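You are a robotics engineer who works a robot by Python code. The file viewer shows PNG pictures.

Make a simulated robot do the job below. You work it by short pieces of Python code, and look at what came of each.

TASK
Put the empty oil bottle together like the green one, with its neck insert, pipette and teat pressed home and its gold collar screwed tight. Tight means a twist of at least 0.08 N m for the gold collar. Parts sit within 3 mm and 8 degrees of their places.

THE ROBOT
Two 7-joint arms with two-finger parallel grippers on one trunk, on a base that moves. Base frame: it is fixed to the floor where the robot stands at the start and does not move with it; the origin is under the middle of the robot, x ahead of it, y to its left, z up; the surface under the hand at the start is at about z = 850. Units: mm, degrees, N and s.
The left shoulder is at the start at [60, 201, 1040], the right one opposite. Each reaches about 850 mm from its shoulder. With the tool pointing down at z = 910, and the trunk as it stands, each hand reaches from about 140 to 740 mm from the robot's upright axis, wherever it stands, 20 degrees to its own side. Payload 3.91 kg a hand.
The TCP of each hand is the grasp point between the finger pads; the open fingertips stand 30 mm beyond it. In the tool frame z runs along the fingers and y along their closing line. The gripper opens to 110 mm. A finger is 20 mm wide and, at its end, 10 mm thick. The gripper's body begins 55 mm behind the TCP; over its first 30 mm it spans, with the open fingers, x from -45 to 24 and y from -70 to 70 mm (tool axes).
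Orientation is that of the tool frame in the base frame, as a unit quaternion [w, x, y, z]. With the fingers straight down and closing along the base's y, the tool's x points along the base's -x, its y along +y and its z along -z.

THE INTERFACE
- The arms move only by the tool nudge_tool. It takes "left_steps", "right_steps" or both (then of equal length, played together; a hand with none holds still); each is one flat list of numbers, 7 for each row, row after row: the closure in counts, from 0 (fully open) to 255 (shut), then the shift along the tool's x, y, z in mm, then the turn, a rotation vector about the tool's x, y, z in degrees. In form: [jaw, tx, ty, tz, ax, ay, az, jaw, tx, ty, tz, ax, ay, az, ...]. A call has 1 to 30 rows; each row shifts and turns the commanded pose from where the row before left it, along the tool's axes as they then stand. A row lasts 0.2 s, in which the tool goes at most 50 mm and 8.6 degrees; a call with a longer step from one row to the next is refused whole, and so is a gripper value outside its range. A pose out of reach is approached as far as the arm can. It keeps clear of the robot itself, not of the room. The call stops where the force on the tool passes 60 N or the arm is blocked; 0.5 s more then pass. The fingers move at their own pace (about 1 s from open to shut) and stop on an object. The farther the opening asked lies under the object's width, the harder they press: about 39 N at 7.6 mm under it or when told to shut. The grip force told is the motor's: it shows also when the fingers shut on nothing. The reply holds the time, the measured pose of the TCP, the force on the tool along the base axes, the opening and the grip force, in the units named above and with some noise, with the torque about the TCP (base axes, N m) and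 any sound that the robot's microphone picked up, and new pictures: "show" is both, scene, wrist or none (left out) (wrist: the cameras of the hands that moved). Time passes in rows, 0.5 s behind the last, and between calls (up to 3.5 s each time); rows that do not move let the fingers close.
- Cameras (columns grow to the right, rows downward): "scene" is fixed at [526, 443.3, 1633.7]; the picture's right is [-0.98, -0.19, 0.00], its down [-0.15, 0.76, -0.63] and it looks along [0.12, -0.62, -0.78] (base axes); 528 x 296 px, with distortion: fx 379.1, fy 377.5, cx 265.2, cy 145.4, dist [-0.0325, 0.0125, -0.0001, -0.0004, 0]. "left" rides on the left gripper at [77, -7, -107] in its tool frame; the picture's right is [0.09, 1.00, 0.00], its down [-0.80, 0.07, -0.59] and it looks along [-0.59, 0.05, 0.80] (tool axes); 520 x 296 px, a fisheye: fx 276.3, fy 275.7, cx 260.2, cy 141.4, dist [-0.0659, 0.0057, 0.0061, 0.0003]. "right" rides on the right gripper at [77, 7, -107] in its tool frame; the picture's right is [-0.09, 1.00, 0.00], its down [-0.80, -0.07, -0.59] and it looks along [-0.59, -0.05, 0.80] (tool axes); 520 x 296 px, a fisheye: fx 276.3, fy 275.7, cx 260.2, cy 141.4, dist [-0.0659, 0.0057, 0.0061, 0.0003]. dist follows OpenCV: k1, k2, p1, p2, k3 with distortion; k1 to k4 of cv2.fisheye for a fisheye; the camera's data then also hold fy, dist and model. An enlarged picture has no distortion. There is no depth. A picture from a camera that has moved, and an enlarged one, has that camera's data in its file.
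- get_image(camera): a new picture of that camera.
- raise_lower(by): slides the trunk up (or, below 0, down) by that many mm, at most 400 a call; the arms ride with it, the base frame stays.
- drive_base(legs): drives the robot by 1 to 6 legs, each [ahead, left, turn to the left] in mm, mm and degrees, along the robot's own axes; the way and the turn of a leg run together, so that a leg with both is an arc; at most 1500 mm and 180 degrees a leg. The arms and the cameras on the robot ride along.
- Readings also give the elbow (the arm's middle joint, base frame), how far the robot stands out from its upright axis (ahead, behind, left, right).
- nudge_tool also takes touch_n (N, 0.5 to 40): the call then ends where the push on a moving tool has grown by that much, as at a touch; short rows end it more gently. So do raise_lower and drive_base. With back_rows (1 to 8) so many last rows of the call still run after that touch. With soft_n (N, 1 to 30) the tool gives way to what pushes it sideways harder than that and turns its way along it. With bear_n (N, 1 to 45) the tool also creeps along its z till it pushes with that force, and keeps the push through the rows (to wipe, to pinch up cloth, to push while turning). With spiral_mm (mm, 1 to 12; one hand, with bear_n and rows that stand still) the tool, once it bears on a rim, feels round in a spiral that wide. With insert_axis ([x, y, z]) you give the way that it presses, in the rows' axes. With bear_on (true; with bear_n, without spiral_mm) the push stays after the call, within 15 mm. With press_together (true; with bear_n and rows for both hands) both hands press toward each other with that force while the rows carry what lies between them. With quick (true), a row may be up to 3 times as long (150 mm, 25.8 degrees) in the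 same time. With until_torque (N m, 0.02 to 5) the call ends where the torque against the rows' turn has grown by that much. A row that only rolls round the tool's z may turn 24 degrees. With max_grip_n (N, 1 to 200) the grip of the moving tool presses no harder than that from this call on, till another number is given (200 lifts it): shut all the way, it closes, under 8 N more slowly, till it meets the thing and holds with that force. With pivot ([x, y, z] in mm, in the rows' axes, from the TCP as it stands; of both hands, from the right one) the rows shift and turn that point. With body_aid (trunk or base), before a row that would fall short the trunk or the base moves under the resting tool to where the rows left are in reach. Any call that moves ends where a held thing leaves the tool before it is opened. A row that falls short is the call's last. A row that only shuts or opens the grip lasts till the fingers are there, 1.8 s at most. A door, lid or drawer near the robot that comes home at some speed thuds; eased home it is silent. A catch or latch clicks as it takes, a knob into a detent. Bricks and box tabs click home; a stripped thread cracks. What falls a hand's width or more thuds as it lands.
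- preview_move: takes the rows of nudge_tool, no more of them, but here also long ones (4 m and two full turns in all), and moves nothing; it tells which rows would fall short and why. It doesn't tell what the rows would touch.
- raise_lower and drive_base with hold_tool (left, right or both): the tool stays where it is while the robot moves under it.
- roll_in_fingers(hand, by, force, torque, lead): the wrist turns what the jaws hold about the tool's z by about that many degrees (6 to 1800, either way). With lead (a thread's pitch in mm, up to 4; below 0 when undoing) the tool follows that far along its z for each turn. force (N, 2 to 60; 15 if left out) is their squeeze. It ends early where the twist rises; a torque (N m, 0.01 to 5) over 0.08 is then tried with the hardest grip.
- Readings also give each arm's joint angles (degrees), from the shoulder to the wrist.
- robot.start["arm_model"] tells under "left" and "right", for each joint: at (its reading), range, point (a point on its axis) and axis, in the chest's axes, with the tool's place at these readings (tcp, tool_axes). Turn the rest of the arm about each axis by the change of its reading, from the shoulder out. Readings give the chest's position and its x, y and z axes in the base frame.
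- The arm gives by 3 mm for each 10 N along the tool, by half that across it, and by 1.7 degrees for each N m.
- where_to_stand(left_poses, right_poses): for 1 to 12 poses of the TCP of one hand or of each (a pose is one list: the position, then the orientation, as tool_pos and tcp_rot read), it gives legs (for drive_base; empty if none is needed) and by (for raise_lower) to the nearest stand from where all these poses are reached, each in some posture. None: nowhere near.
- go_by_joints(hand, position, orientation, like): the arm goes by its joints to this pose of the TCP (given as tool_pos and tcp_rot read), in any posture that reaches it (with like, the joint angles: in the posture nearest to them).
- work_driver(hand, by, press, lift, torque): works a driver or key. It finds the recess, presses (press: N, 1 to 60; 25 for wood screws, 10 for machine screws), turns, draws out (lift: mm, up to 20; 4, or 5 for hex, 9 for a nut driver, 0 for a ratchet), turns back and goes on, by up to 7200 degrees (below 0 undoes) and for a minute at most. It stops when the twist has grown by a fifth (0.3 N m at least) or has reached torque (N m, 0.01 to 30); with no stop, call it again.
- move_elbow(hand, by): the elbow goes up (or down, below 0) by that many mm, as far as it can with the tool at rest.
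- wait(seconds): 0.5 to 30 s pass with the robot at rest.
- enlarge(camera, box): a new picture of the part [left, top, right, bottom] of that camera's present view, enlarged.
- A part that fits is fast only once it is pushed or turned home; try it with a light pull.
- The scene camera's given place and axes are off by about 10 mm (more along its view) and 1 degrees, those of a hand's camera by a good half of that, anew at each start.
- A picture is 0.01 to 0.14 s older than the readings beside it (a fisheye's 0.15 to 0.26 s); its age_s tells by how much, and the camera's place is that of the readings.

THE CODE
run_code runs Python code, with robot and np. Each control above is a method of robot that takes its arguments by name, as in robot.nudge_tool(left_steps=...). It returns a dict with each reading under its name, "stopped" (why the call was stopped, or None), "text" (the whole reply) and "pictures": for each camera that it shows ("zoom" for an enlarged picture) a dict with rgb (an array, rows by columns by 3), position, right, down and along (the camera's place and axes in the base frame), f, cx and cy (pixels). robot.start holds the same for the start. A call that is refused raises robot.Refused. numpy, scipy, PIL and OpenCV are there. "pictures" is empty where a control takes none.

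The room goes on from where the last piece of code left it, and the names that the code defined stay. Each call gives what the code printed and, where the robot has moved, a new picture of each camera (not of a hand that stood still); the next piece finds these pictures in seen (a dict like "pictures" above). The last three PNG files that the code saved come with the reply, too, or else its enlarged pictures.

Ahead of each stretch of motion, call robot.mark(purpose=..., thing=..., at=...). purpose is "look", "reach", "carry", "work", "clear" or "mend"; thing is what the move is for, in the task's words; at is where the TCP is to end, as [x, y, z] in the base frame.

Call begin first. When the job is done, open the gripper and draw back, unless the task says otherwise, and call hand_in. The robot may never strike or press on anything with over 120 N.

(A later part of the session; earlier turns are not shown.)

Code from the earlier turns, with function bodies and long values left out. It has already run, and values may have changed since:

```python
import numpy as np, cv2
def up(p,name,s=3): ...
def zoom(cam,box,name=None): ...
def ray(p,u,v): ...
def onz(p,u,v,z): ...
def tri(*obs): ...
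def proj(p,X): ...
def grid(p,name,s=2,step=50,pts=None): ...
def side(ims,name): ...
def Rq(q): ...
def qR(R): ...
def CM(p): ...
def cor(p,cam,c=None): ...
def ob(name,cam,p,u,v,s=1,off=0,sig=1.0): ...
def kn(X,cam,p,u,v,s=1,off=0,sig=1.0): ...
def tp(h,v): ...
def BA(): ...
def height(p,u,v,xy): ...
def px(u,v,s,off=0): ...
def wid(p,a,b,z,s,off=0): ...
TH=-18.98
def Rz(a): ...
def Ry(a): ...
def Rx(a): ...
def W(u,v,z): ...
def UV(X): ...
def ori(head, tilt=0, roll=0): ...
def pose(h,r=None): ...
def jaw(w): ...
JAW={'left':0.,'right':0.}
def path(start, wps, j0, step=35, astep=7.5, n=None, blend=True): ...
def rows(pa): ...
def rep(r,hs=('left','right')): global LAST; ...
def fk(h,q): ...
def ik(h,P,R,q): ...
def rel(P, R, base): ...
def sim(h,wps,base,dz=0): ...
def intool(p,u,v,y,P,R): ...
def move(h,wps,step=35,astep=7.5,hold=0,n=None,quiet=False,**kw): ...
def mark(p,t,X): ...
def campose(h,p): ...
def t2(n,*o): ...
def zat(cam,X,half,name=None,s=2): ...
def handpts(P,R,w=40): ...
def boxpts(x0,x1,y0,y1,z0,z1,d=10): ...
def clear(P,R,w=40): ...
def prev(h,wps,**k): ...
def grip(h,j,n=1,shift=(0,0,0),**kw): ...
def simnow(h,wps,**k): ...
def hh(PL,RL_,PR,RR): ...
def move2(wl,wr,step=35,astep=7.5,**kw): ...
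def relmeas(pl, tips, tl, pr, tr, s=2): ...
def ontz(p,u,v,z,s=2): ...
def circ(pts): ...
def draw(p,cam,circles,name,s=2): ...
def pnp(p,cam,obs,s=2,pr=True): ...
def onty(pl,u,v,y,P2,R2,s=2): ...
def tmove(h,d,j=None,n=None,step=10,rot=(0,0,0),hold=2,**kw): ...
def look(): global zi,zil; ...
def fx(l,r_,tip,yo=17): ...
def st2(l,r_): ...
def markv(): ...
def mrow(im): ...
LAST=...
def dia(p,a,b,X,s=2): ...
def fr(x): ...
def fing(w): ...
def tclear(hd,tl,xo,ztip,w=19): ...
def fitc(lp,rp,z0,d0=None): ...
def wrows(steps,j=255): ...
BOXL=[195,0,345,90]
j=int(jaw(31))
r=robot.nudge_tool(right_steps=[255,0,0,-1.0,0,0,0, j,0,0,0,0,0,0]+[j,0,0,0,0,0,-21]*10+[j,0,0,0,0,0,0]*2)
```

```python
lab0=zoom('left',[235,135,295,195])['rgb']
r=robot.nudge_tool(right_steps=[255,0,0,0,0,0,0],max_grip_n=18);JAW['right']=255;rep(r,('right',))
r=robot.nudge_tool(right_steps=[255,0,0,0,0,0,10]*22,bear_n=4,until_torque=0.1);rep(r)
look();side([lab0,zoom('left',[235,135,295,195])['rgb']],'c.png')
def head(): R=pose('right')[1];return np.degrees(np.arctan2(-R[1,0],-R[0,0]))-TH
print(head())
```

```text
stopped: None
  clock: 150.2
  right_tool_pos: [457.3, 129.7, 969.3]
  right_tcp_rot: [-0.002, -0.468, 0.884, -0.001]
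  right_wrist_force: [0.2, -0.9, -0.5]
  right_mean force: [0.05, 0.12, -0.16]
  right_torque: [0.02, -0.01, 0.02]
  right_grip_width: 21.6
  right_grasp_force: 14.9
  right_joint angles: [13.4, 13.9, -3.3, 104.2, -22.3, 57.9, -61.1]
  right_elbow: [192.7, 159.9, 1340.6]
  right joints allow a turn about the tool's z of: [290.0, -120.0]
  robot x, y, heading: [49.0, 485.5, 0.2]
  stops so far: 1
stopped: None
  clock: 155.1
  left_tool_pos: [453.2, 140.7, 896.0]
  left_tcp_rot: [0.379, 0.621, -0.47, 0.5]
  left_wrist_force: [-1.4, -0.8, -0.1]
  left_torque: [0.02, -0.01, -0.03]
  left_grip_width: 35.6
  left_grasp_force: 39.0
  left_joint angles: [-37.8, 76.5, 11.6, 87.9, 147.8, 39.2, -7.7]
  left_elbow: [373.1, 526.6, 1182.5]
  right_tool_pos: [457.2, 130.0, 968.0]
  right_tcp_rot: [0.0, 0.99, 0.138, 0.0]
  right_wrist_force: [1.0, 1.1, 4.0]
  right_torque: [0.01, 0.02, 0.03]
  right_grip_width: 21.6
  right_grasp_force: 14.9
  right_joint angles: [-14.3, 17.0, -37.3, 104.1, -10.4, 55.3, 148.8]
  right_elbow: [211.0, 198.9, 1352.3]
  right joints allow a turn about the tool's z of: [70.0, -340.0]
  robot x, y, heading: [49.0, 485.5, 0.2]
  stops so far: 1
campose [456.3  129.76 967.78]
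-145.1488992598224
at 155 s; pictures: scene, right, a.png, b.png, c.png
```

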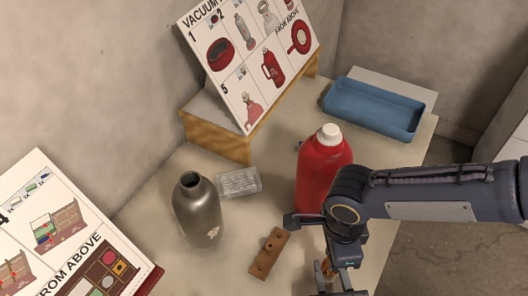

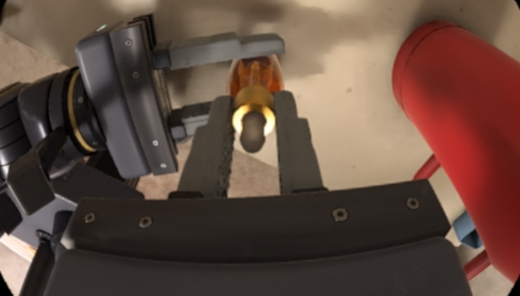

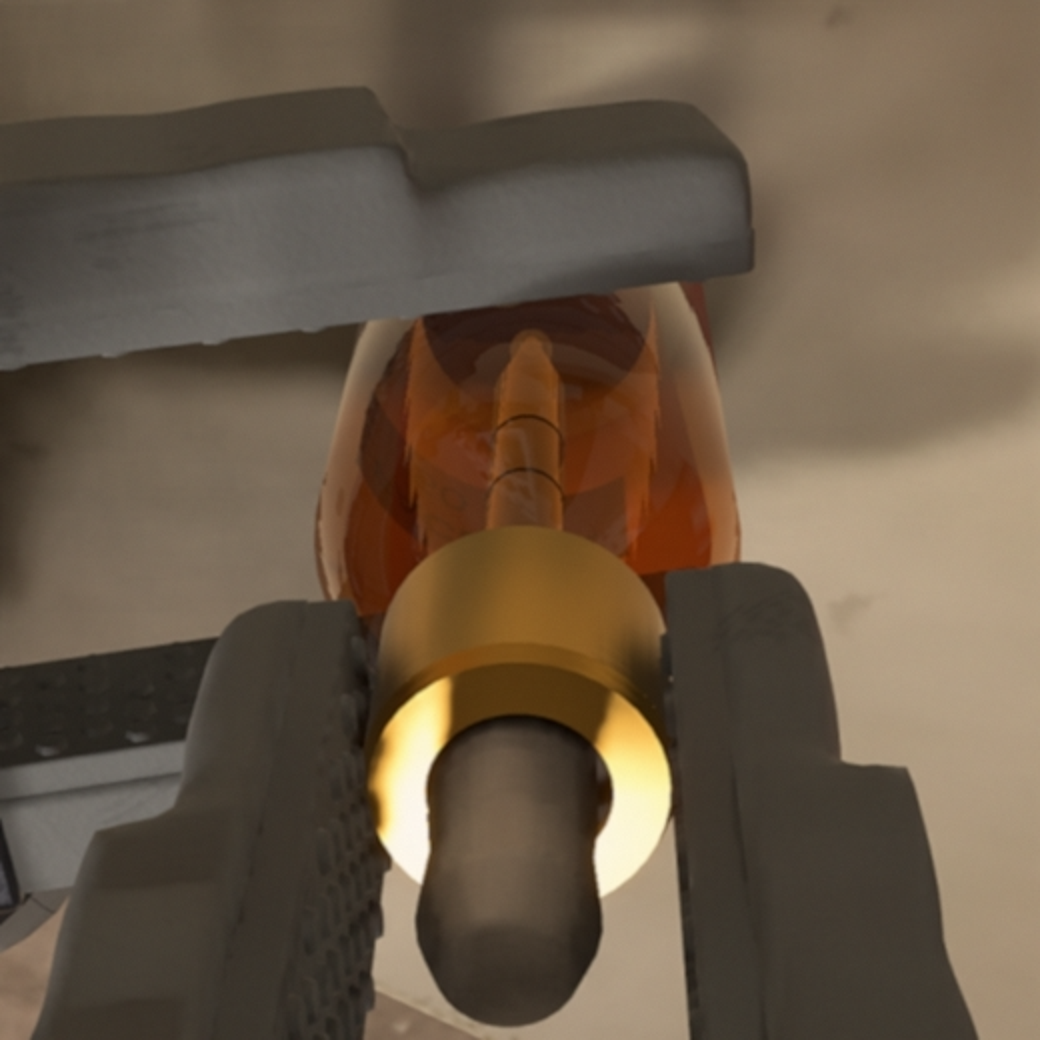

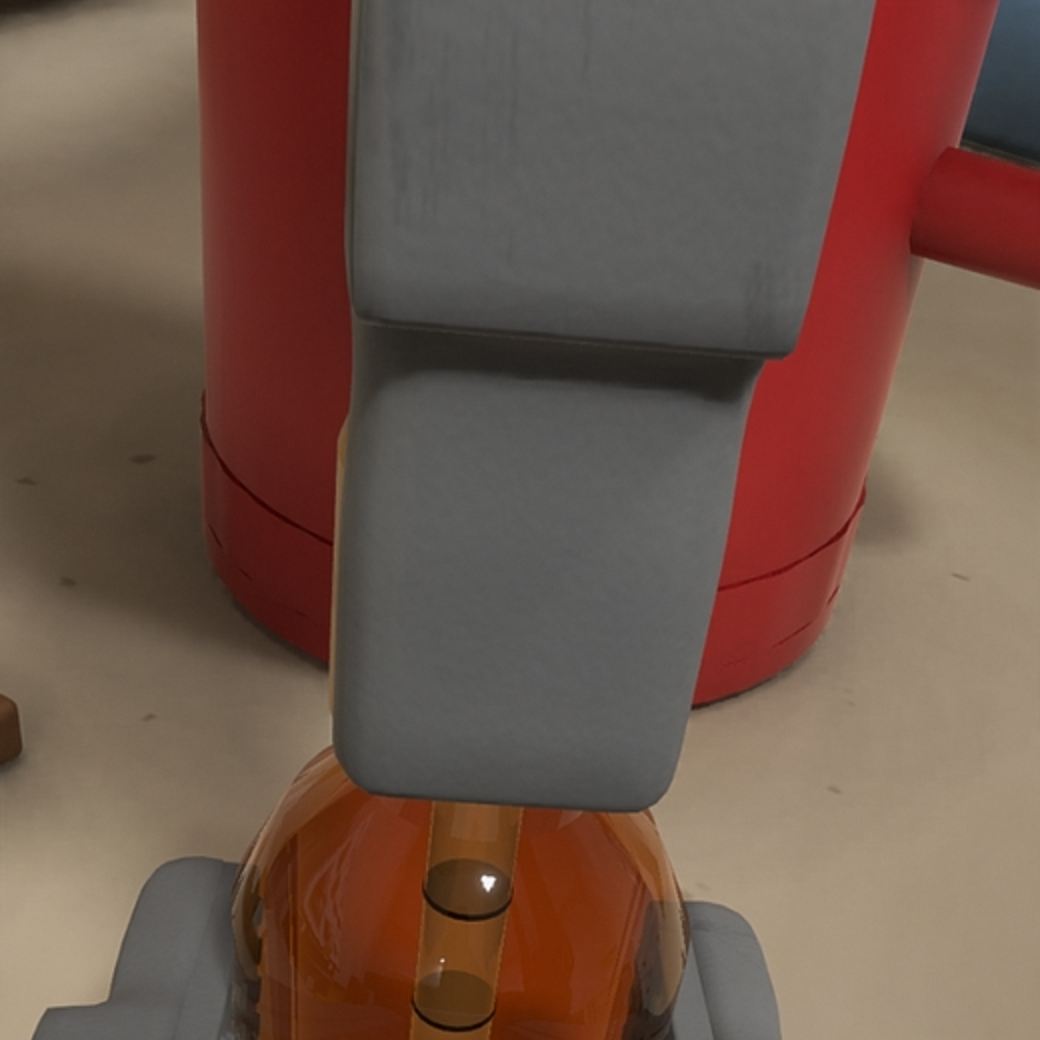

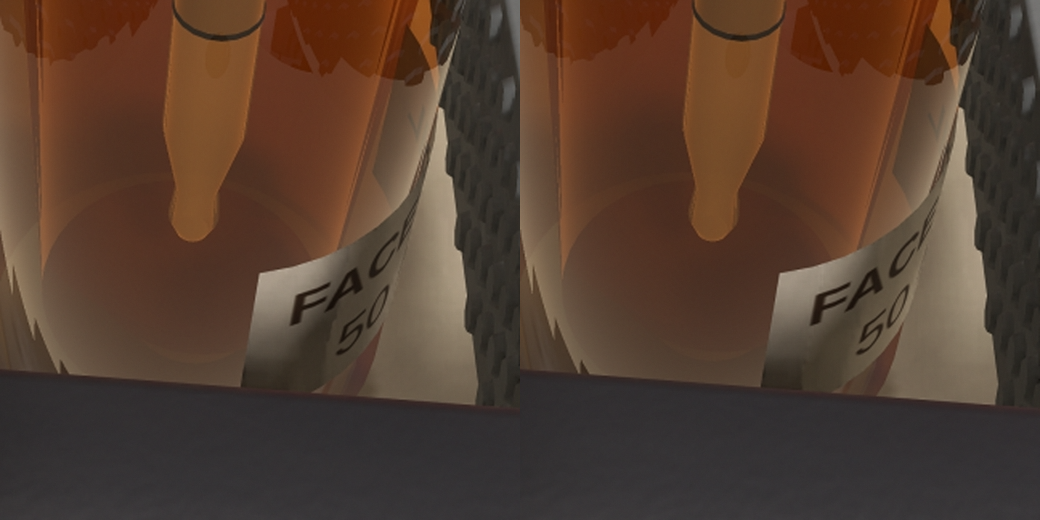

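```python
r=robot.nudge_tool(right_steps=[255,0,0,-1.0,0,0,0, j,0,0,0,0,0,0]+[j,0,0,0,0,0,-22]*10);JAW['right']=j;rep(r,('right',))
assert not r['stopped'] and np.linalg.norm(pose('right')[0][:2]-[457.3,130])<2.5
r=robot.nudge_tool(right_steps=[255,0,0,0,0,0,0],max_grip_n=18);JAW['right']=255
zc1=zoom('left',BOXL)
r=robot.nudge_tool(right_steps=[255,0,0,0,0,0,8]*27,bear_n=4,until_torque=0.1);rep(r)
look();side([zc1['rgb'],zoom('left',[235,135,295,195])['rgb']],'c.png');print(head())
```

```text
stopped: None
  clock: 158.4
  right_tool_pos: [458.0, 130.1, 967.9]
  right_tcp_rot: [-0.001, -0.471, 0.882, -0.003]
  right_wrist_force: [-0.6, 0.0, -0.6]
  right_torque: [0.01, 0.0, -0.01]
  right_grip_width: 30.5
  right_grasp_force: 0.1
  right_joint angles: [13.2, 14.2, -3.5, 104.2, -22.4, 57.5, -61.2]
  right_elbow: [193.1, 159.2, 1342.8]
  right joints allow a turn about the tool's z of: [290.0, -120.0]
  robot x, y, heading: [49.0, 485.5, 0.2]
  stops so far: 1
stopped: None
  clock: 165.5
  left_tool_pos: [453.5, 141.0, 896.0]
  left_tcp_rot: [0.379, 0.622, -0.469, 0.5]
  left_wrist_force: [1.4, 0.3, 0.0]
  left_torque: [0.03, 0.06, 0.02]
  left_grip_width: 35.6
  left_grasp_force: 38.9
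  left_joint angles: [-37.7, 76.5, 11.6, 87.9, 147.8, 39.2, -7.7]
  left_elbow: [369.1, 530.3, 1184.5]
  right_tool_pos: [457.4, 130.3, 966.4]
  right_tcp_rot: [0.002, 0.985, 0.173, -0.002]
  right_wrist_force: [-3.2, 0.0, 2.9]
  right_torque: [-0.04, 0.11, 0.01]
  right_grip_width: 22.2
  right_grasp_force: 18.1
  right_joint angles: [-14.6, 17.4, -37.7, 104.3, -10.3, 54.9, 144.6]
  right_elbow: [207.0, 200.2, 1350.8]
  right joints allow a turn about the tool's z of: [80.0, -330.0]
  robot x, y, heading: [49.0, 485.5, 0.2]
  stops so far: 1
campose [456.33 130.13 964.88]
-141.09739767160048
at 165 s; pictures: scene, right, a.png, b.png, c.png
```

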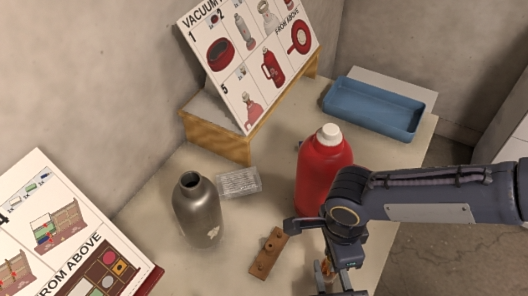

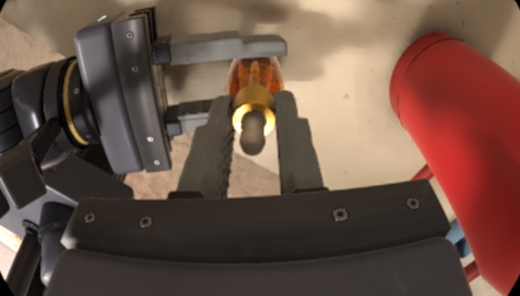

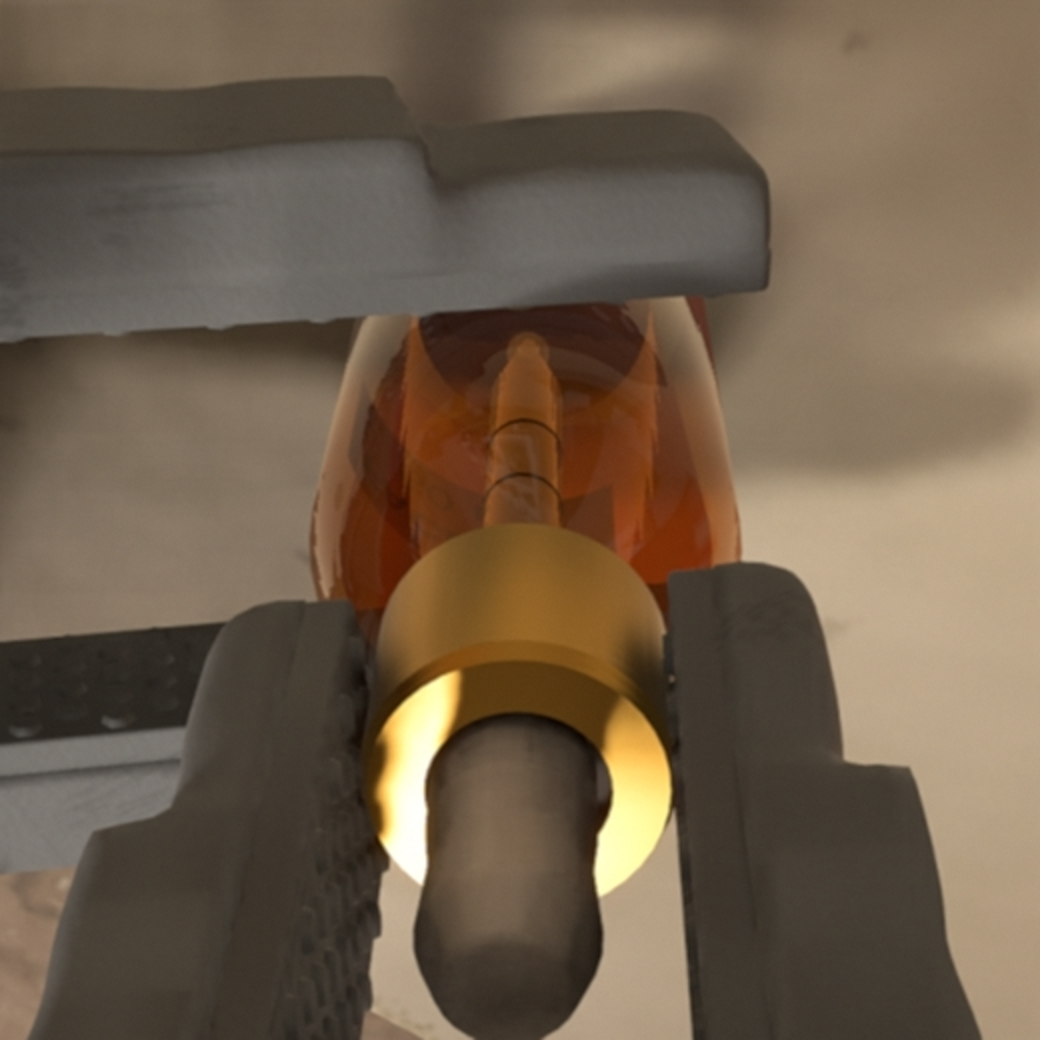

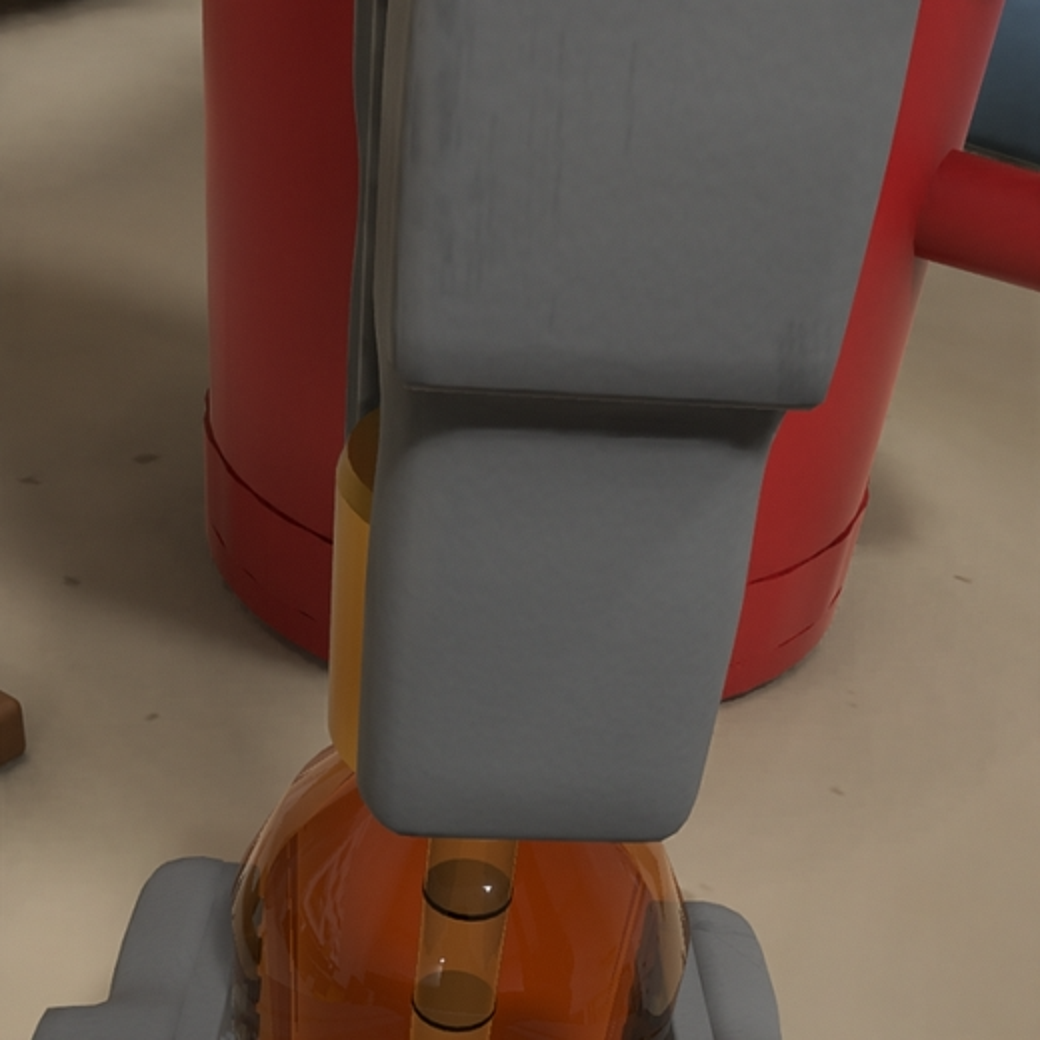

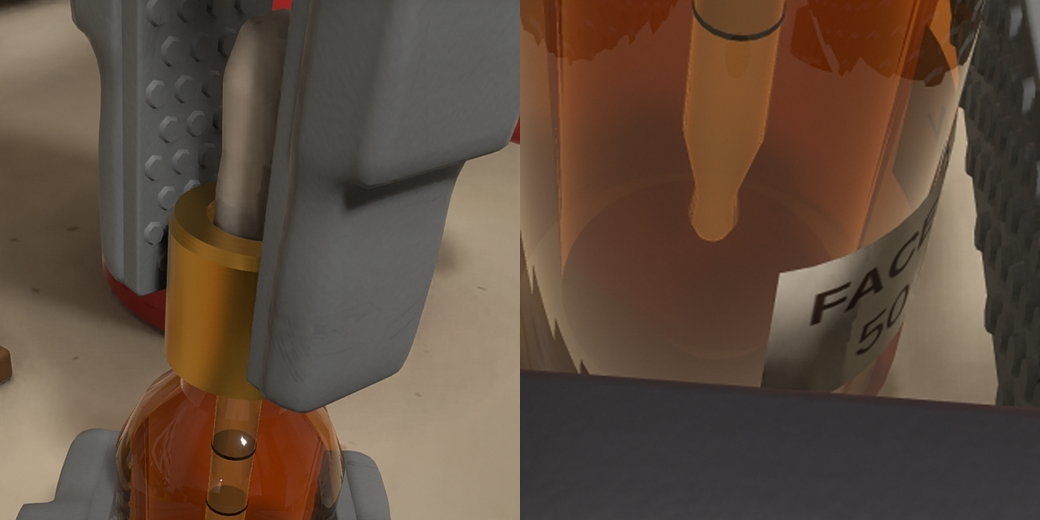

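```python
r=robot.nudge_tool(right_steps=[255,0,0,-1.0,0,0,0, j,0,0,0,0,0,0]+[j,0,0,0,0,0,-22]*9);JAW['right']=j;rep(r,('right',))
assert not r['stopped'] and np.linalg.norm(pose('right')[0][:2]-[457.3,130])<2.5
r=robot.nudge_tool(right_steps=[255,0,0,0,0,0,0],max_grip_n=18);JAW['right']=255
zc1=zoom('left',BOXL);print(head())
r=robot.nudge_tool(right_steps=[255,0,0,0,0,0,6]*30,bear_n=4,until_torque=0.1);rep(r)
look();side([zc1['rgb'],zoom('left',[235,135,295,195])['rgb']],'c.png');print(head())
```

```text
stopped: None
  clock: 168.5
  right_tool_pos: [457.7, 130.1, 964.8]
  right_tcp_rot: [-0.002, -0.329, 0.944, -0.001]
  right_wrist_force: [0.0, 0.3, -0.5]
  right_torque: [0.01, 0.01, -0.04]
  right_grip_width: 31.0
  right_grasp_force: 0.1
  right_joint angles: [11.1, 14.5, -6.3, 104.2, -21.3, 57.0, -44.3]
  right_elbow: [195.5, 161.6, 1340.9]
  right joints allow a turn about the tool's z of: [280.0, -130.0]
  robot x, y, heading: [49.0, 485.5, 0.2]
  stops so far: 1
57.408550974528055
stopped: stopped in row 11 (right hand): the torque grew by the amount asked; the commanded pose is now the measured one
  clock: 172.6
  left_tool_pos: [453.2, 140.7, 896.0]
  left_tcp_rot: [0.378, 0.622, -0.469, 0.5]
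  left_wrist_force: [-0.4, -0.3, -1.1]
  left_torque: [-0.01, -0.06, 0.11]
  left_grip_width: 35.6
  left_grasp_force: 39.3
  left_joint angles: [-37.9, 76.4, 11.5, 88.1, 148.3, 39.4, -7.9]
  left_elbow: [371.1, 528.5, 1184.4]
  right_tool_pos: [456.6, 129.2, 963.8]
  right_tcp_rot: [-0.002, 0.205, 0.979, -0.001]
  right_wrist_force: [0.6, 1.1, 0.5]
  right_torque: [0.02, -0.02, -0.12]
  right_grip_width: 21.8
  right_grasp_force: 15.7
  right_joint angles: [3.7, 14.9, -15.3, 104.3, -18.5, 56.3, 15.2]
  right_elbow: [199.7, 174.8, 1343.3]
  right joints allow a turn about the tool's z of: [210.0, -200.0]
  robot x, y, heading: [49.0, 485.5, 0.2]
  stops so far: 1
  stopped in row 11 (right hand): the torque grew by the amount asked; the commanded pose is now the measured one
campose [456.49 128.3  963.88]
-4.673686607201972
at 173 s; pictures: scene, right, a.png, b.png, c.png
```

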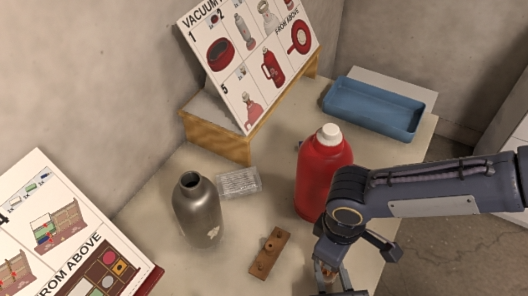

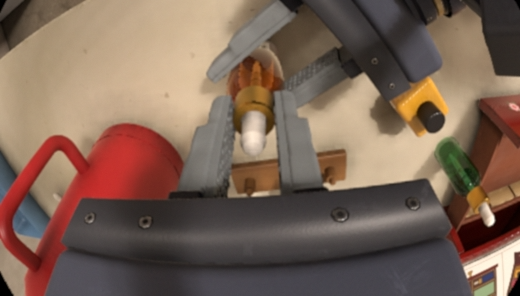

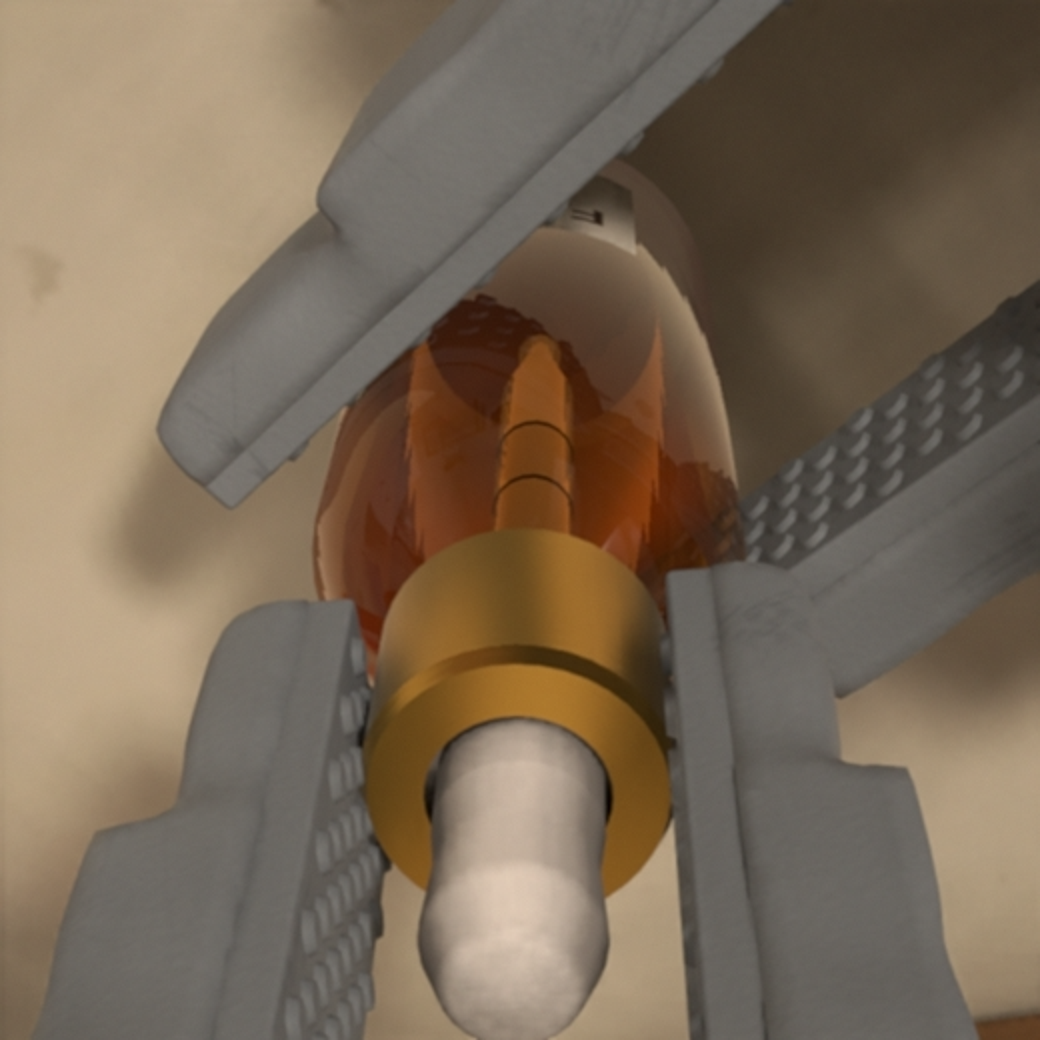

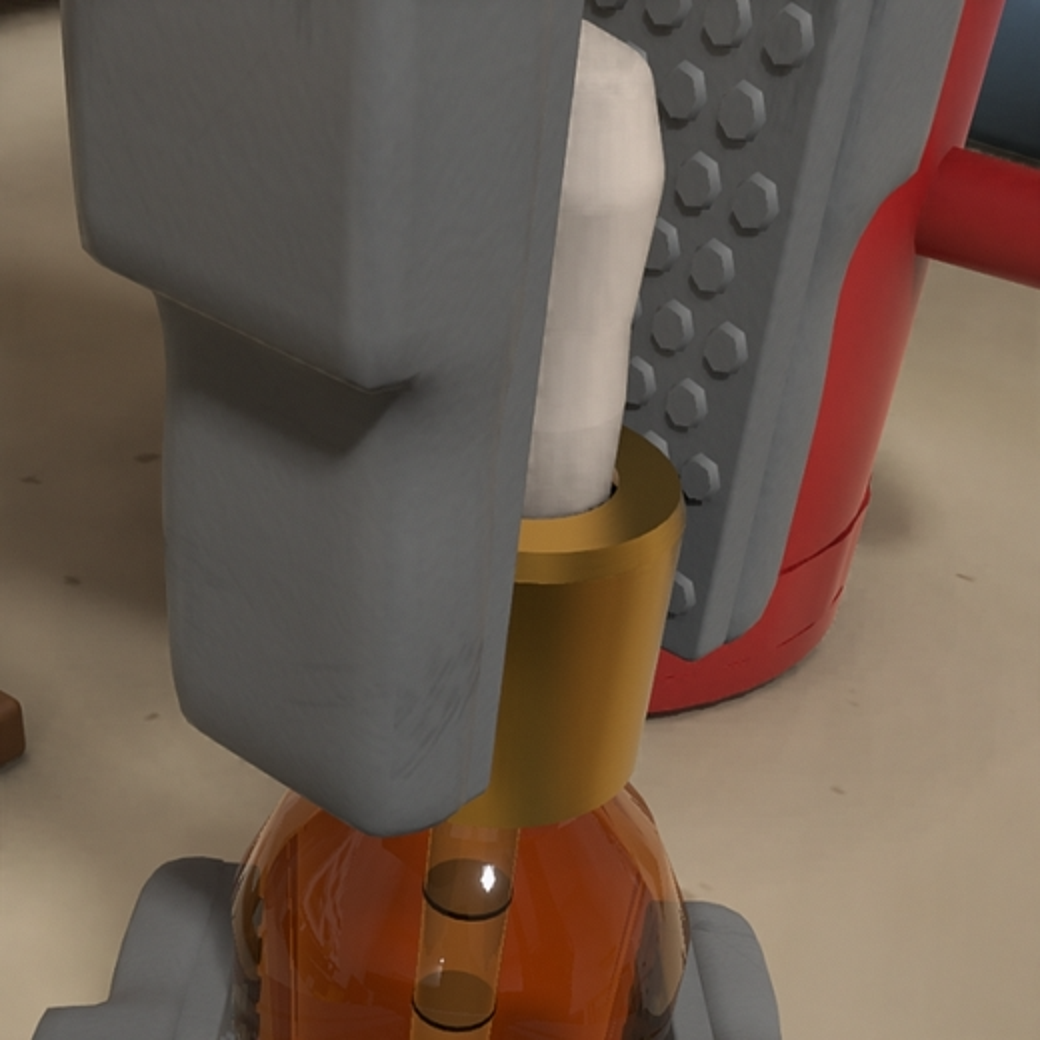

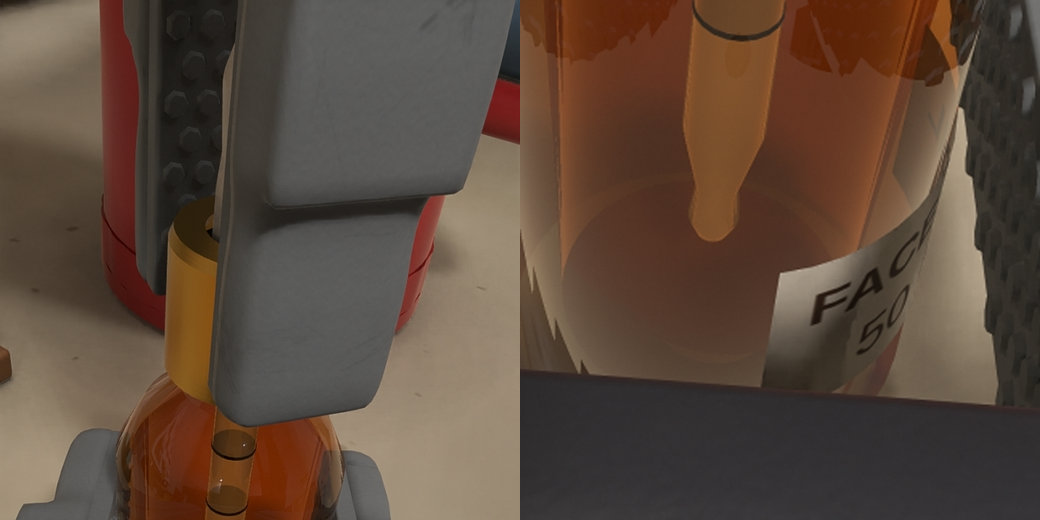

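```python
import inspect
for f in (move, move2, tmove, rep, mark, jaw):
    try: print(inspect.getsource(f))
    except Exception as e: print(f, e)
T=[]
for i in range(3):
    r=robot.wait(seconds=0.5)
    T.append((r['right_torque'],r['left_torque']))
    print(r['right_torque'], r['left_torque'], r['right_force'], r['left_force'])
print(r['text'])
```

```text
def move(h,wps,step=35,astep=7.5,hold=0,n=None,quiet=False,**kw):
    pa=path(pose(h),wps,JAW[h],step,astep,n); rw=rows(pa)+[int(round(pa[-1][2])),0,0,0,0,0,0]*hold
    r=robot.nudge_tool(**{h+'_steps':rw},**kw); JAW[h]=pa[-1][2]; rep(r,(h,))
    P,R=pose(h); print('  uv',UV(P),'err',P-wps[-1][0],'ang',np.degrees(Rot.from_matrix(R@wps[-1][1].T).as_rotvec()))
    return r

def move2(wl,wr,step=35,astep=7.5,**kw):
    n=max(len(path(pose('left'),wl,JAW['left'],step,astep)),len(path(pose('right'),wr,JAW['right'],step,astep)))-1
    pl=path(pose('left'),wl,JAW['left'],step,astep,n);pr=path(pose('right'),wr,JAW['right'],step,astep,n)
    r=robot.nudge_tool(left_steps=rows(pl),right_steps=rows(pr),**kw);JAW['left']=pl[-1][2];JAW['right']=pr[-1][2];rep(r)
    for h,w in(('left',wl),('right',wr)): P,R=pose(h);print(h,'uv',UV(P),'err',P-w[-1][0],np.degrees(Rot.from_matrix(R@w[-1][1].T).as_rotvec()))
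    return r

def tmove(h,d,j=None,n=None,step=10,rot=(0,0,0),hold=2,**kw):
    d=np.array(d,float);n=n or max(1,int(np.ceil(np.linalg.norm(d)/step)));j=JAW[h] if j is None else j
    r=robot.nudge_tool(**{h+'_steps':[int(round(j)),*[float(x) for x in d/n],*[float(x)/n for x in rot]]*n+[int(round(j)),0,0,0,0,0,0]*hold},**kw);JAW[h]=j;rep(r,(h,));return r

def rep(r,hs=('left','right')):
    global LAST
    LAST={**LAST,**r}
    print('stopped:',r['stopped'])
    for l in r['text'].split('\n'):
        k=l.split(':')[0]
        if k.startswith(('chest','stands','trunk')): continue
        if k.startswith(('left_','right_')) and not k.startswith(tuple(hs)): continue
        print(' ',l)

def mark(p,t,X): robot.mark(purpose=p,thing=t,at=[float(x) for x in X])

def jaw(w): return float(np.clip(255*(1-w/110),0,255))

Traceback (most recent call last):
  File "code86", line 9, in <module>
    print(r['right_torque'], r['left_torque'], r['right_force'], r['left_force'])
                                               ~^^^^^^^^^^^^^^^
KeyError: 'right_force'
at 173 s; pictures: scene
```

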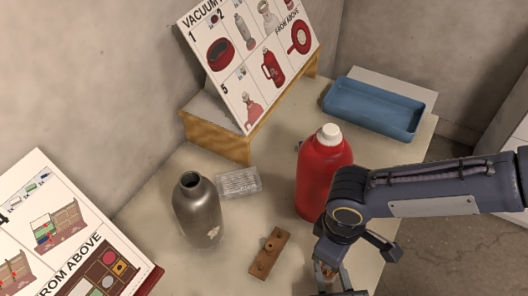

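```python
print(r['text'])
for i in range(4):
    r=robot.wait(seconds=0.5)
    T.append((r['right_torque'],r['left_torque']))
print(np.array(T)); print(np.array(T).mean(0))
LAST={**LAST,**r}
```

```text
clock: 173.1
left_tool_pos: [453.2, 140.7, 896.0]
left_tcp_rot: [0.378, 0.622, -0.469, 0.5]
left_wrist_force: [-0.5, -0.6, 0.6]
left_mean force: [-0.53, -0.46, 0.37]
left_torque: [0.03, -0.02, 0.1]
left_grip_width: 35.6
left_grasp_force: 39.3
left_joint angles: [-37.9, 76.4, 11.5, 88.1, 148.3, 39.4, -7.9]
left_elbow: [371.7, 528.6, 1182.3]
right_tool_pos: [456.6, 129.2, 963.8]
right_tcp_rot: [-0.001, 0.205, 0.979, -0.001]
right_wrist_force: [1.8, 0.2, 0.3]
right_mean force: [0.64, 0.52, 0.17]
right_torque: [-0.01, 0.0, -0.14]
right_grip_width: 21.8
right_grasp_force: 15.7
right_joint angles: [3.7, 14.9, -15.3, 104.3, -18.5, 56.3, 15.1]
right_elbow: [199.7, 174.8, 1343.3]
trunk travel left (down, up): [-484.0, 106.0]
robot x, y, heading: [49.0, 485.5, 0.2]
stands out: [452.0, 287.0, 297.0, 421.0]
chest position: [52.3, 486.8, 1039.3]
chest axes: [[1.0, 0.0032, -0.0018], [-0.0032, 1.0, 0.0014], [0.0018, -0.0014, 1.0]]
stops so far: 1
[[[-0.01  0.   -0.14]
  [ 0.03 -0.02  0.1 ]]

 [[ 0.   -0.04 -0.09]
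  [-0.01 -0.04  0.11]]

 [[-0.06 -0.02 -0.13]
  [ 0.01 -0.01  0.05]]

 [[-0.03 -0.06 -0.1 ]
  [ 0.02 -0.01  0.08]]

 [[ 0.01  0.   -0.09]
  [ 0.03  0.    0.06]]]
[[-0.02 -0.02 -0.11]
 [ 0.02 -0.02  0.08]]
at 175 s; pictures: scene
```

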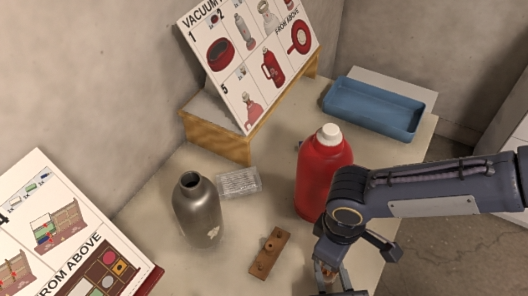

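```python
mark('work','gold collar',pose('right')[0])
j=int(round(JAW['right']))
print(j)
r=robot.nudge_tool(right_steps=[j,0,0,0,0,0,1.0]*5+[j,0,0,0,0,0,0]*2,until_torque=0.06)
rep(r)
T=[(r['right_torque'],r['left_torque'])]
for i in range(3):
    r=robot.wait(seconds=0.5)
    T.append((r['right_torque'],r['left_torque']))
LAST={**LAST,**r}
print(np.array(T)[:,:,2]); print(np.array(T).mean(0))
```

```text
255
stopped: stopped in row 3 (right hand): the torque grew by the amount asked; the commanded pose is now the measured one
  clock: 176.0
  left_tool_pos: [453.2, 140.7, 896.1]
  left_tcp_rot: [0.378, 0.621, -0.47, 0.5]
  left_wrist_force: [-0.4, -0.2, 0.9]
  left_torque: [0.08, -0.01, 0.0]
  left_grip_width: 35.6
  left_grasp_force: 39.0
  left_joint angles: [-37.8, 76.4, 11.6, 88.0, 147.9, 39.2, -7.8]
  left_elbow: [371.7, 528.6, 1182.3]
  right_tool_pos: [456.5, 129.1, 963.8]
  right_tcp_rot: [-0.002, 0.209, 0.978, 0.0]
  right_wrist_force: [0.6, 0.0, 0.1]
  right_torque: [0.0, -0.03, -0.01]
  right_grip_width: 21.8
  right_grasp_force: 14.9
  right_joint angles: [3.7, 14.9, -15.4, 104.3, -18.3, 56.3, 15.6]
  right_elbow: [199.7, 174.8, 1343.3]
  right joints allow a turn about the tool's z of: [210.0, -200.0]
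  robot x, y, heading: [49.0, 485.5, 0.2]
  stops so far: 1
  stopped in row 3 (right hand): the torque grew by the amount asked; the commanded pose is now the measured one
[[-0.01  0.  ]
 [-0.04  0.02]
 [-0.01 -0.01]
 [-0.03 -0.01]]
[[ 0.   -0.02 -0.02]
 [ 0.04 -0.01  0.  ]]
at 178 s; pictures: scene
```

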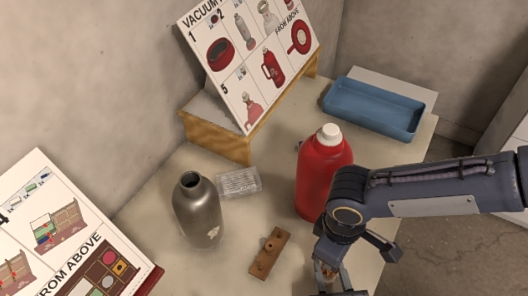

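```python
r=robot.nudge_tool(right_steps=[j,0,0,0,0,0,1.0]*4+[j,0,0,0,0,0,0]*1,until_torque=0.2)
rep(r)
T=[(r['right_torque'],r['left_torque'])]
for i in range(3):
    r=robot.wait(seconds=0.5)
    T.append((r['right_torque'],r['left_torque']))
LAST={**LAST,**r}
print(np.array(T)[:,:,2]); print(np.array(T).mean(0))
```

```text
stopped: None
  clock: 179.4
  left_tool_pos: [453.3, 140.7, 896.0]
  left_tcp_rot: [0.38, 0.62, -0.471, 0.499]
  left_wrist_force: [0.7, -0.4, 0.7]
  left_torque: [0.01, 0.07, -0.16]
  left_grip_width: 35.6
  left_grasp_force: 39.7
  left_joint angles: [-37.6, 76.5, 11.7, 87.9, 147.3, 39.1, -7.4]
  left_elbow: [371.5, 528.9, 1183.0]
  right_tool_pos: [456.7, 129.1, 963.7]
  right_tcp_rot: [-0.002, 0.238, 0.971, -0.001]
  right_wrist_force: [-1.8, 0.4, 3.7]
  right_torque: [-0.01, 0.07, 0.13]
  right_grip_width: 21.8
  right_grasp_force: 15.2
  right_joint angles: [3.3, 15.1, -15.9, 104.1, -18.2, 56.4, 18.9]
  right_elbow: [202.4, 171.6, 1347.2]
  right joints allow a turn about the tool's z of: [210.0, -200.0]
  robot x, y, heading: [49.0, 485.5, 0.2]
  stops so far: 1
[[ 0.13 -0.16]
 [ 0.16 -0.13]
 [ 0.11 -0.12]
 [ 0.15 -0.12]]
[[-0.01  0.05  0.14]
 [ 0.01  0.06 -0.13]]
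at 181 s; pictures: scene, right
```

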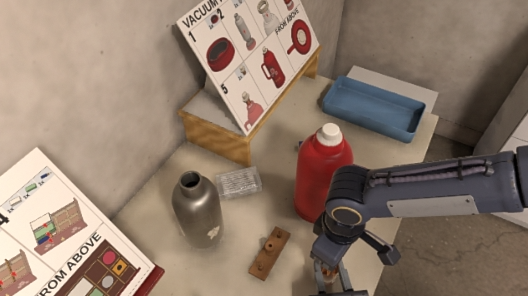

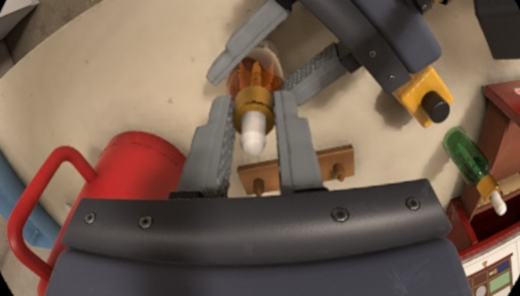

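```python
PL,RL=pose('left');PR,RR=pose('right')
L1=PL-RL[:,2]*65; L2=PL-RL[:,2]*100+np.array([0,0,25.])
R1=PR+np.array([0,0,100.])
print(PL,L1,L2,R1)
for P in (PL,L1,L2): print(UV(P),clear(P,RL,60))
print(clear(PR,RR,45),clear(R1,RR,45))
print(hh(PL,RL,PR,RR))
prev('left',[(L1,RL),(L2,RL)]); prev('right',[(R1,RR)])
```

```text
[453.3 140.7 896.1] [436.49 201.97 909.82] [427.44 234.96 942.21] [ 456.8  129.2 1063.7]
[382.89 280.48 896.1 ] {'steel': 192, 'flask': 107, 'pip': 79, 'perf': 24, 'green': 141, 'wall': 447, 'table': 12, 'card': 301}
[347.07 332.95 909.82] {'steel': 224, 'flask': 170, 'pip': 124, 'perf': 40, 'green': 143, 'wall': 483, 'table': 26, 'card': 358}
[327.78 361.21 942.21] {'steel': 246, 'flask': 204, 'pip': 153, 'perf': 64, 'green': 152, 'wall': 502, 'table': 58, 'card': 388}
{'steel': 184, 'flask': 57, 'pip': 102, 'perf': 98, 'green': 162, 'wall': 431, 'table': 82, 'card': 283} {'steel': 212, 'flask': 82, 'pip': 137, 'perf': 167, 'green': 206, 'wall': 431, 'table': 182, 'card': 317}
32
every row is in reach
every row is in reach
at 181 s; pictures: scene
```

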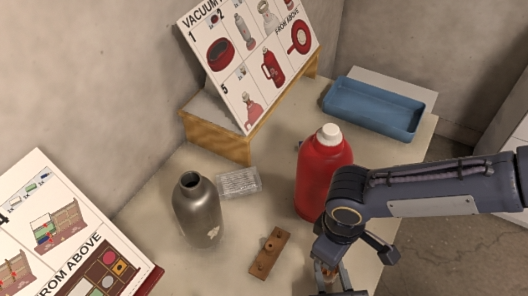

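```python
mark('clear','gold collar',R1)
jo=int(round(jaw(45)))
r=robot.nudge_tool(right_steps=[jo,0,0,0,0,0,0]+sum([[jo,0,0,-d,0,0,0] for d in (10,20,25,25,20)],[]),max_grip_n=200)
JAW['right']=jo
rep(r)
```

```text
stopped: None
  clock: 183.9
  left_tool_pos: [453.3, 140.9, 896.0]
  left_tcp_rot: [0.379, 0.621, -0.469, 0.501]
  left_wrist_force: [-0.3, 0.8, 0.6]
  left_torque: [-0.03, -0.02, 0.03]
  left_grip_width: 35.6
  left_grasp_force: 38.9
  left_joint angles: [-37.7, 76.5, 11.6, 88.0, 147.8, 39.3, -7.7]
  left_elbow: [372.3, 529.3, 1181.4]
  right_tool_pos: [456.6, 129.5, 1063.7]
  right_tcp_rot: [-0.003, 0.244, 0.97, -0.001]
  right_wrist_force: [0.1, 0.3, 0.5]
  right_torque: [0.02, 0.04, 0.0]
  right_grip_width: 44.5
  right_grasp_force: 0.0
  right_joint angles: [-0.9, 7.9, -14.0, 94.3, -18.4, 74.6, 19.9]
  right_elbow: [160.3, 174.6, 1355.0]
  right joints allow a turn about the tool's z of: [150.0, -190.0]
  robot x, y, heading: [49.0, 485.5, 0.2]
  stops so far: 1
at 184 s; pictures: scene, right
```

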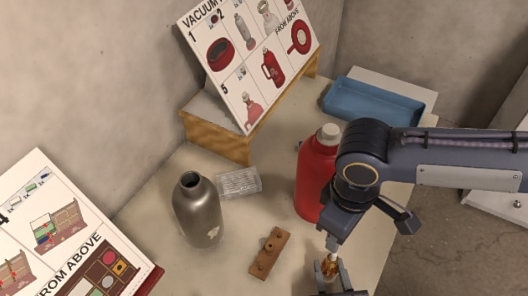

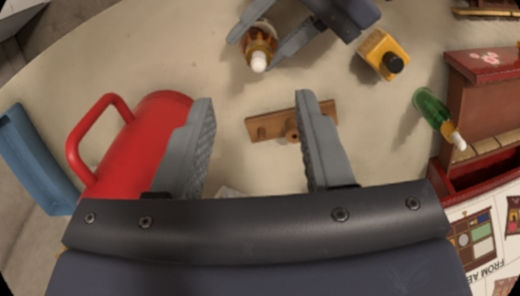

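```python
pa=zat('left',np.array([457,129.5,940]),60,'a.png')
pb=zat('right',np.array([457,129.5,930]),40,'b.png')
```

```text
at 184 s; pictures: a.png, b.png
```

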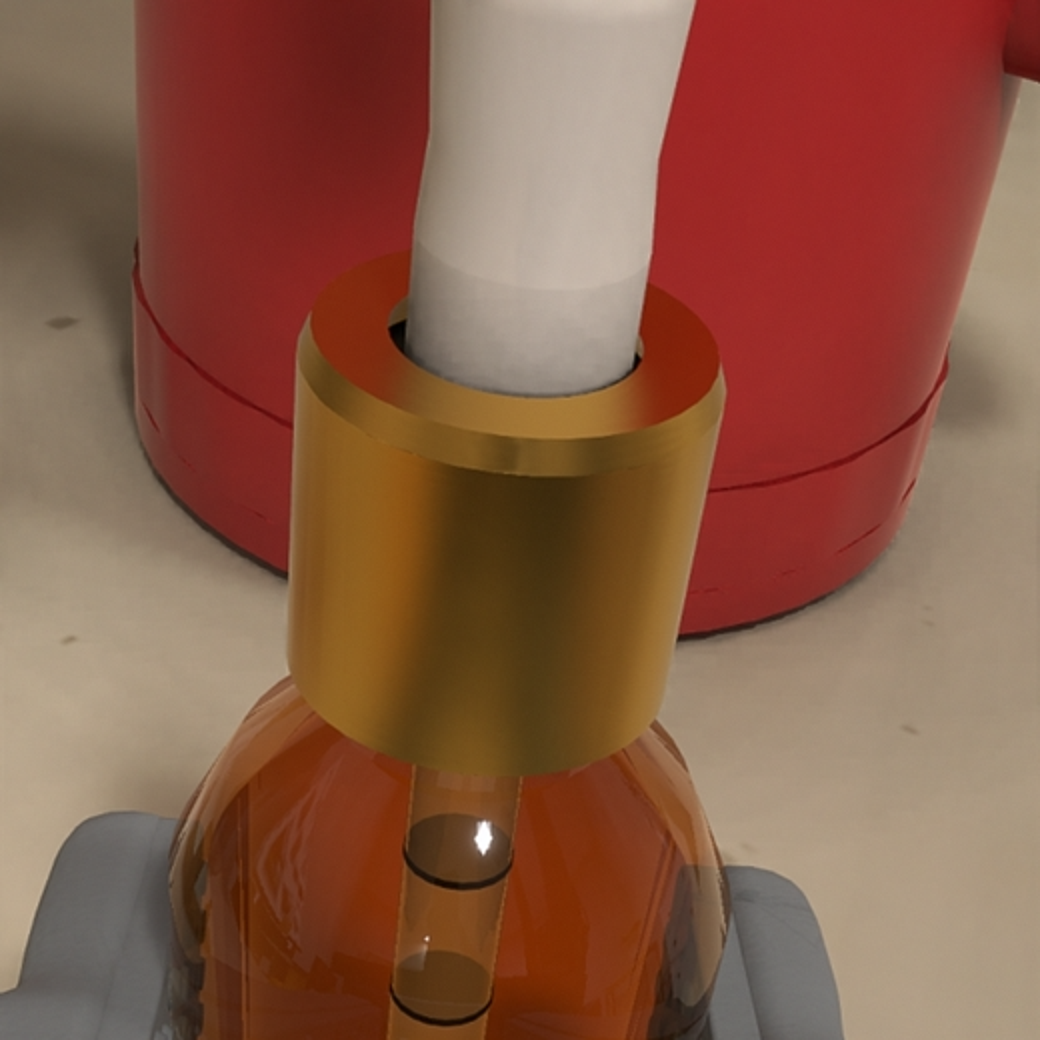

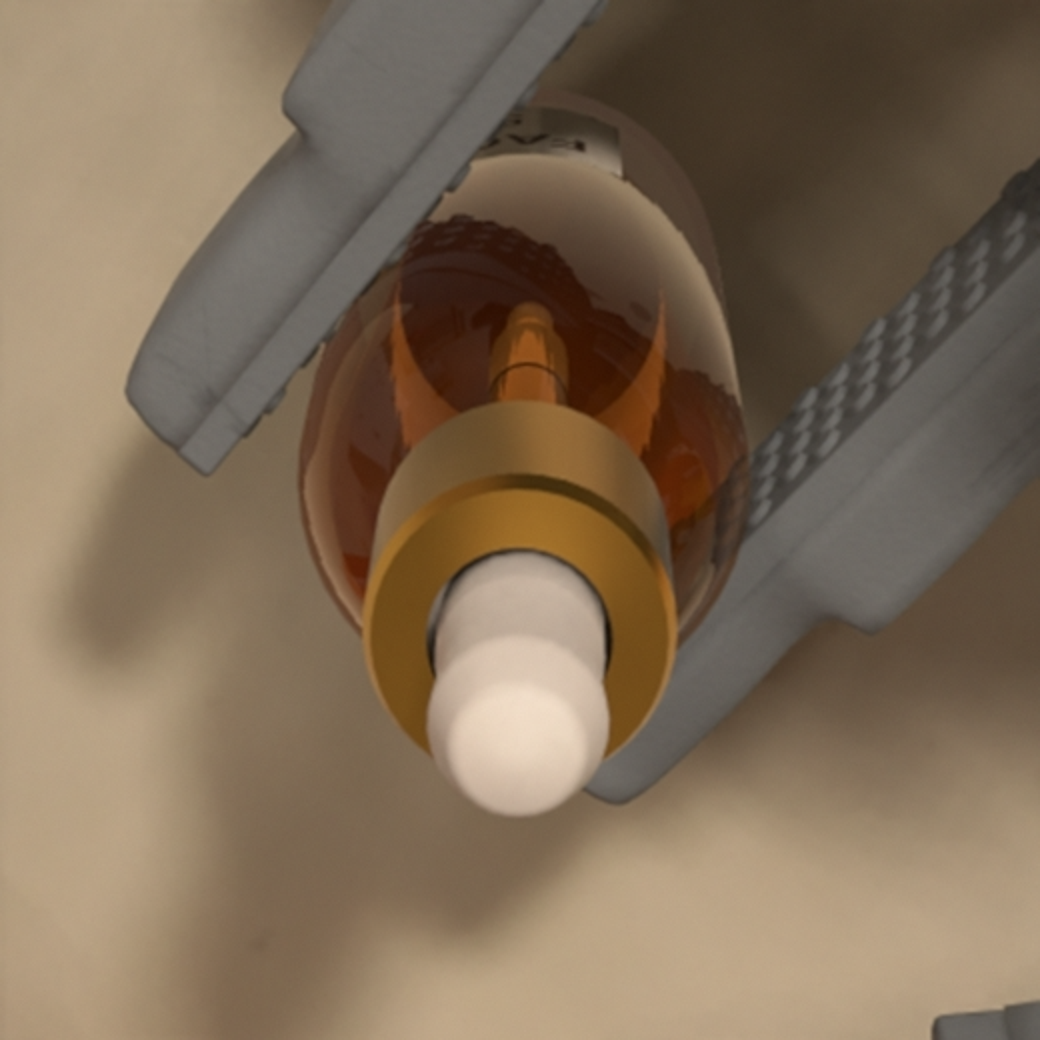

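```python
mark('clear','oil bottle',L2)
jl=int(round(jaw(60)))
JAW['left']=jl
pa_=path(pose('left'),[(L1,RL),(L2,RL)],jl,20,7.5,None)
r=robot.nudge_tool(left_steps=[jl,0,0,0,0,0,0]+rows(pa_))
rep(r)
```

```text
stopped: None
  clock: 186.4
  left_tool_pos: [427.4, 234.9, 943.6]
  left_tcp_rot: [0.382, 0.62, -0.471, 0.498]
  left_wrist_force: [0.5, -0.4, -0.4]
  left_torque: [0.0, -0.02, -0.01]
  left_grip_width: 59.6
  left_grasp_force: 0.1
  left_joint angles: [-31.9, 60.9, 10.9, 109.8, 145.5, 45.0, -8.6]
  left_elbow: [360.4, 600.1, 1248.9]
  right_tool_pos: [456.6, 129.3, 1063.5]
  right_tcp_rot: [-0.003, 0.244, 0.97, 0.0]
  right_wrist_force: [-1.0, -0.2, -0.5]
  right_torque: [0.0, 0.0, -0.02]
  right_grip_width: 44.5
  right_grasp_force: 0.0
  right_joint angles: [-0.8, 7.9, -14.0, 94.3, -18.4, 74.5, 19.8]
  right_elbow: [160.3, 174.6, 1355.0]
  left joints allow a turn about the tool's z of: [230.0, -230.0]
  robot x, y, heading: [49.0, 485.5, 0.2]
  stops so far: 1
at 186 s; pictures: scene, left
```

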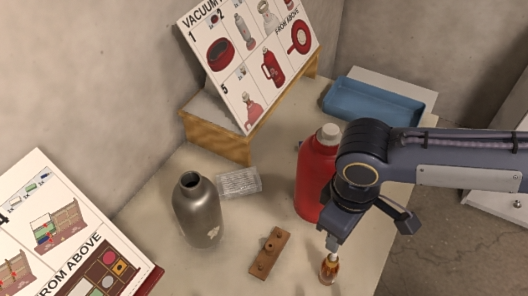

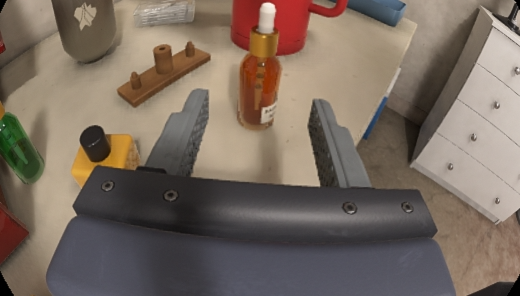

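```python
z1=zoom('left',[192,0,332,140]); up(z1,'a.png',2)
z2=zoom('right',[400,78,480,158]); up(z2,'b.png',2)
z3=zoom('scene',[300,236,360,296]); up(z3,'c.png',2)
```

```text
at 186 s; pictures: a.png, b.png, c.png
```

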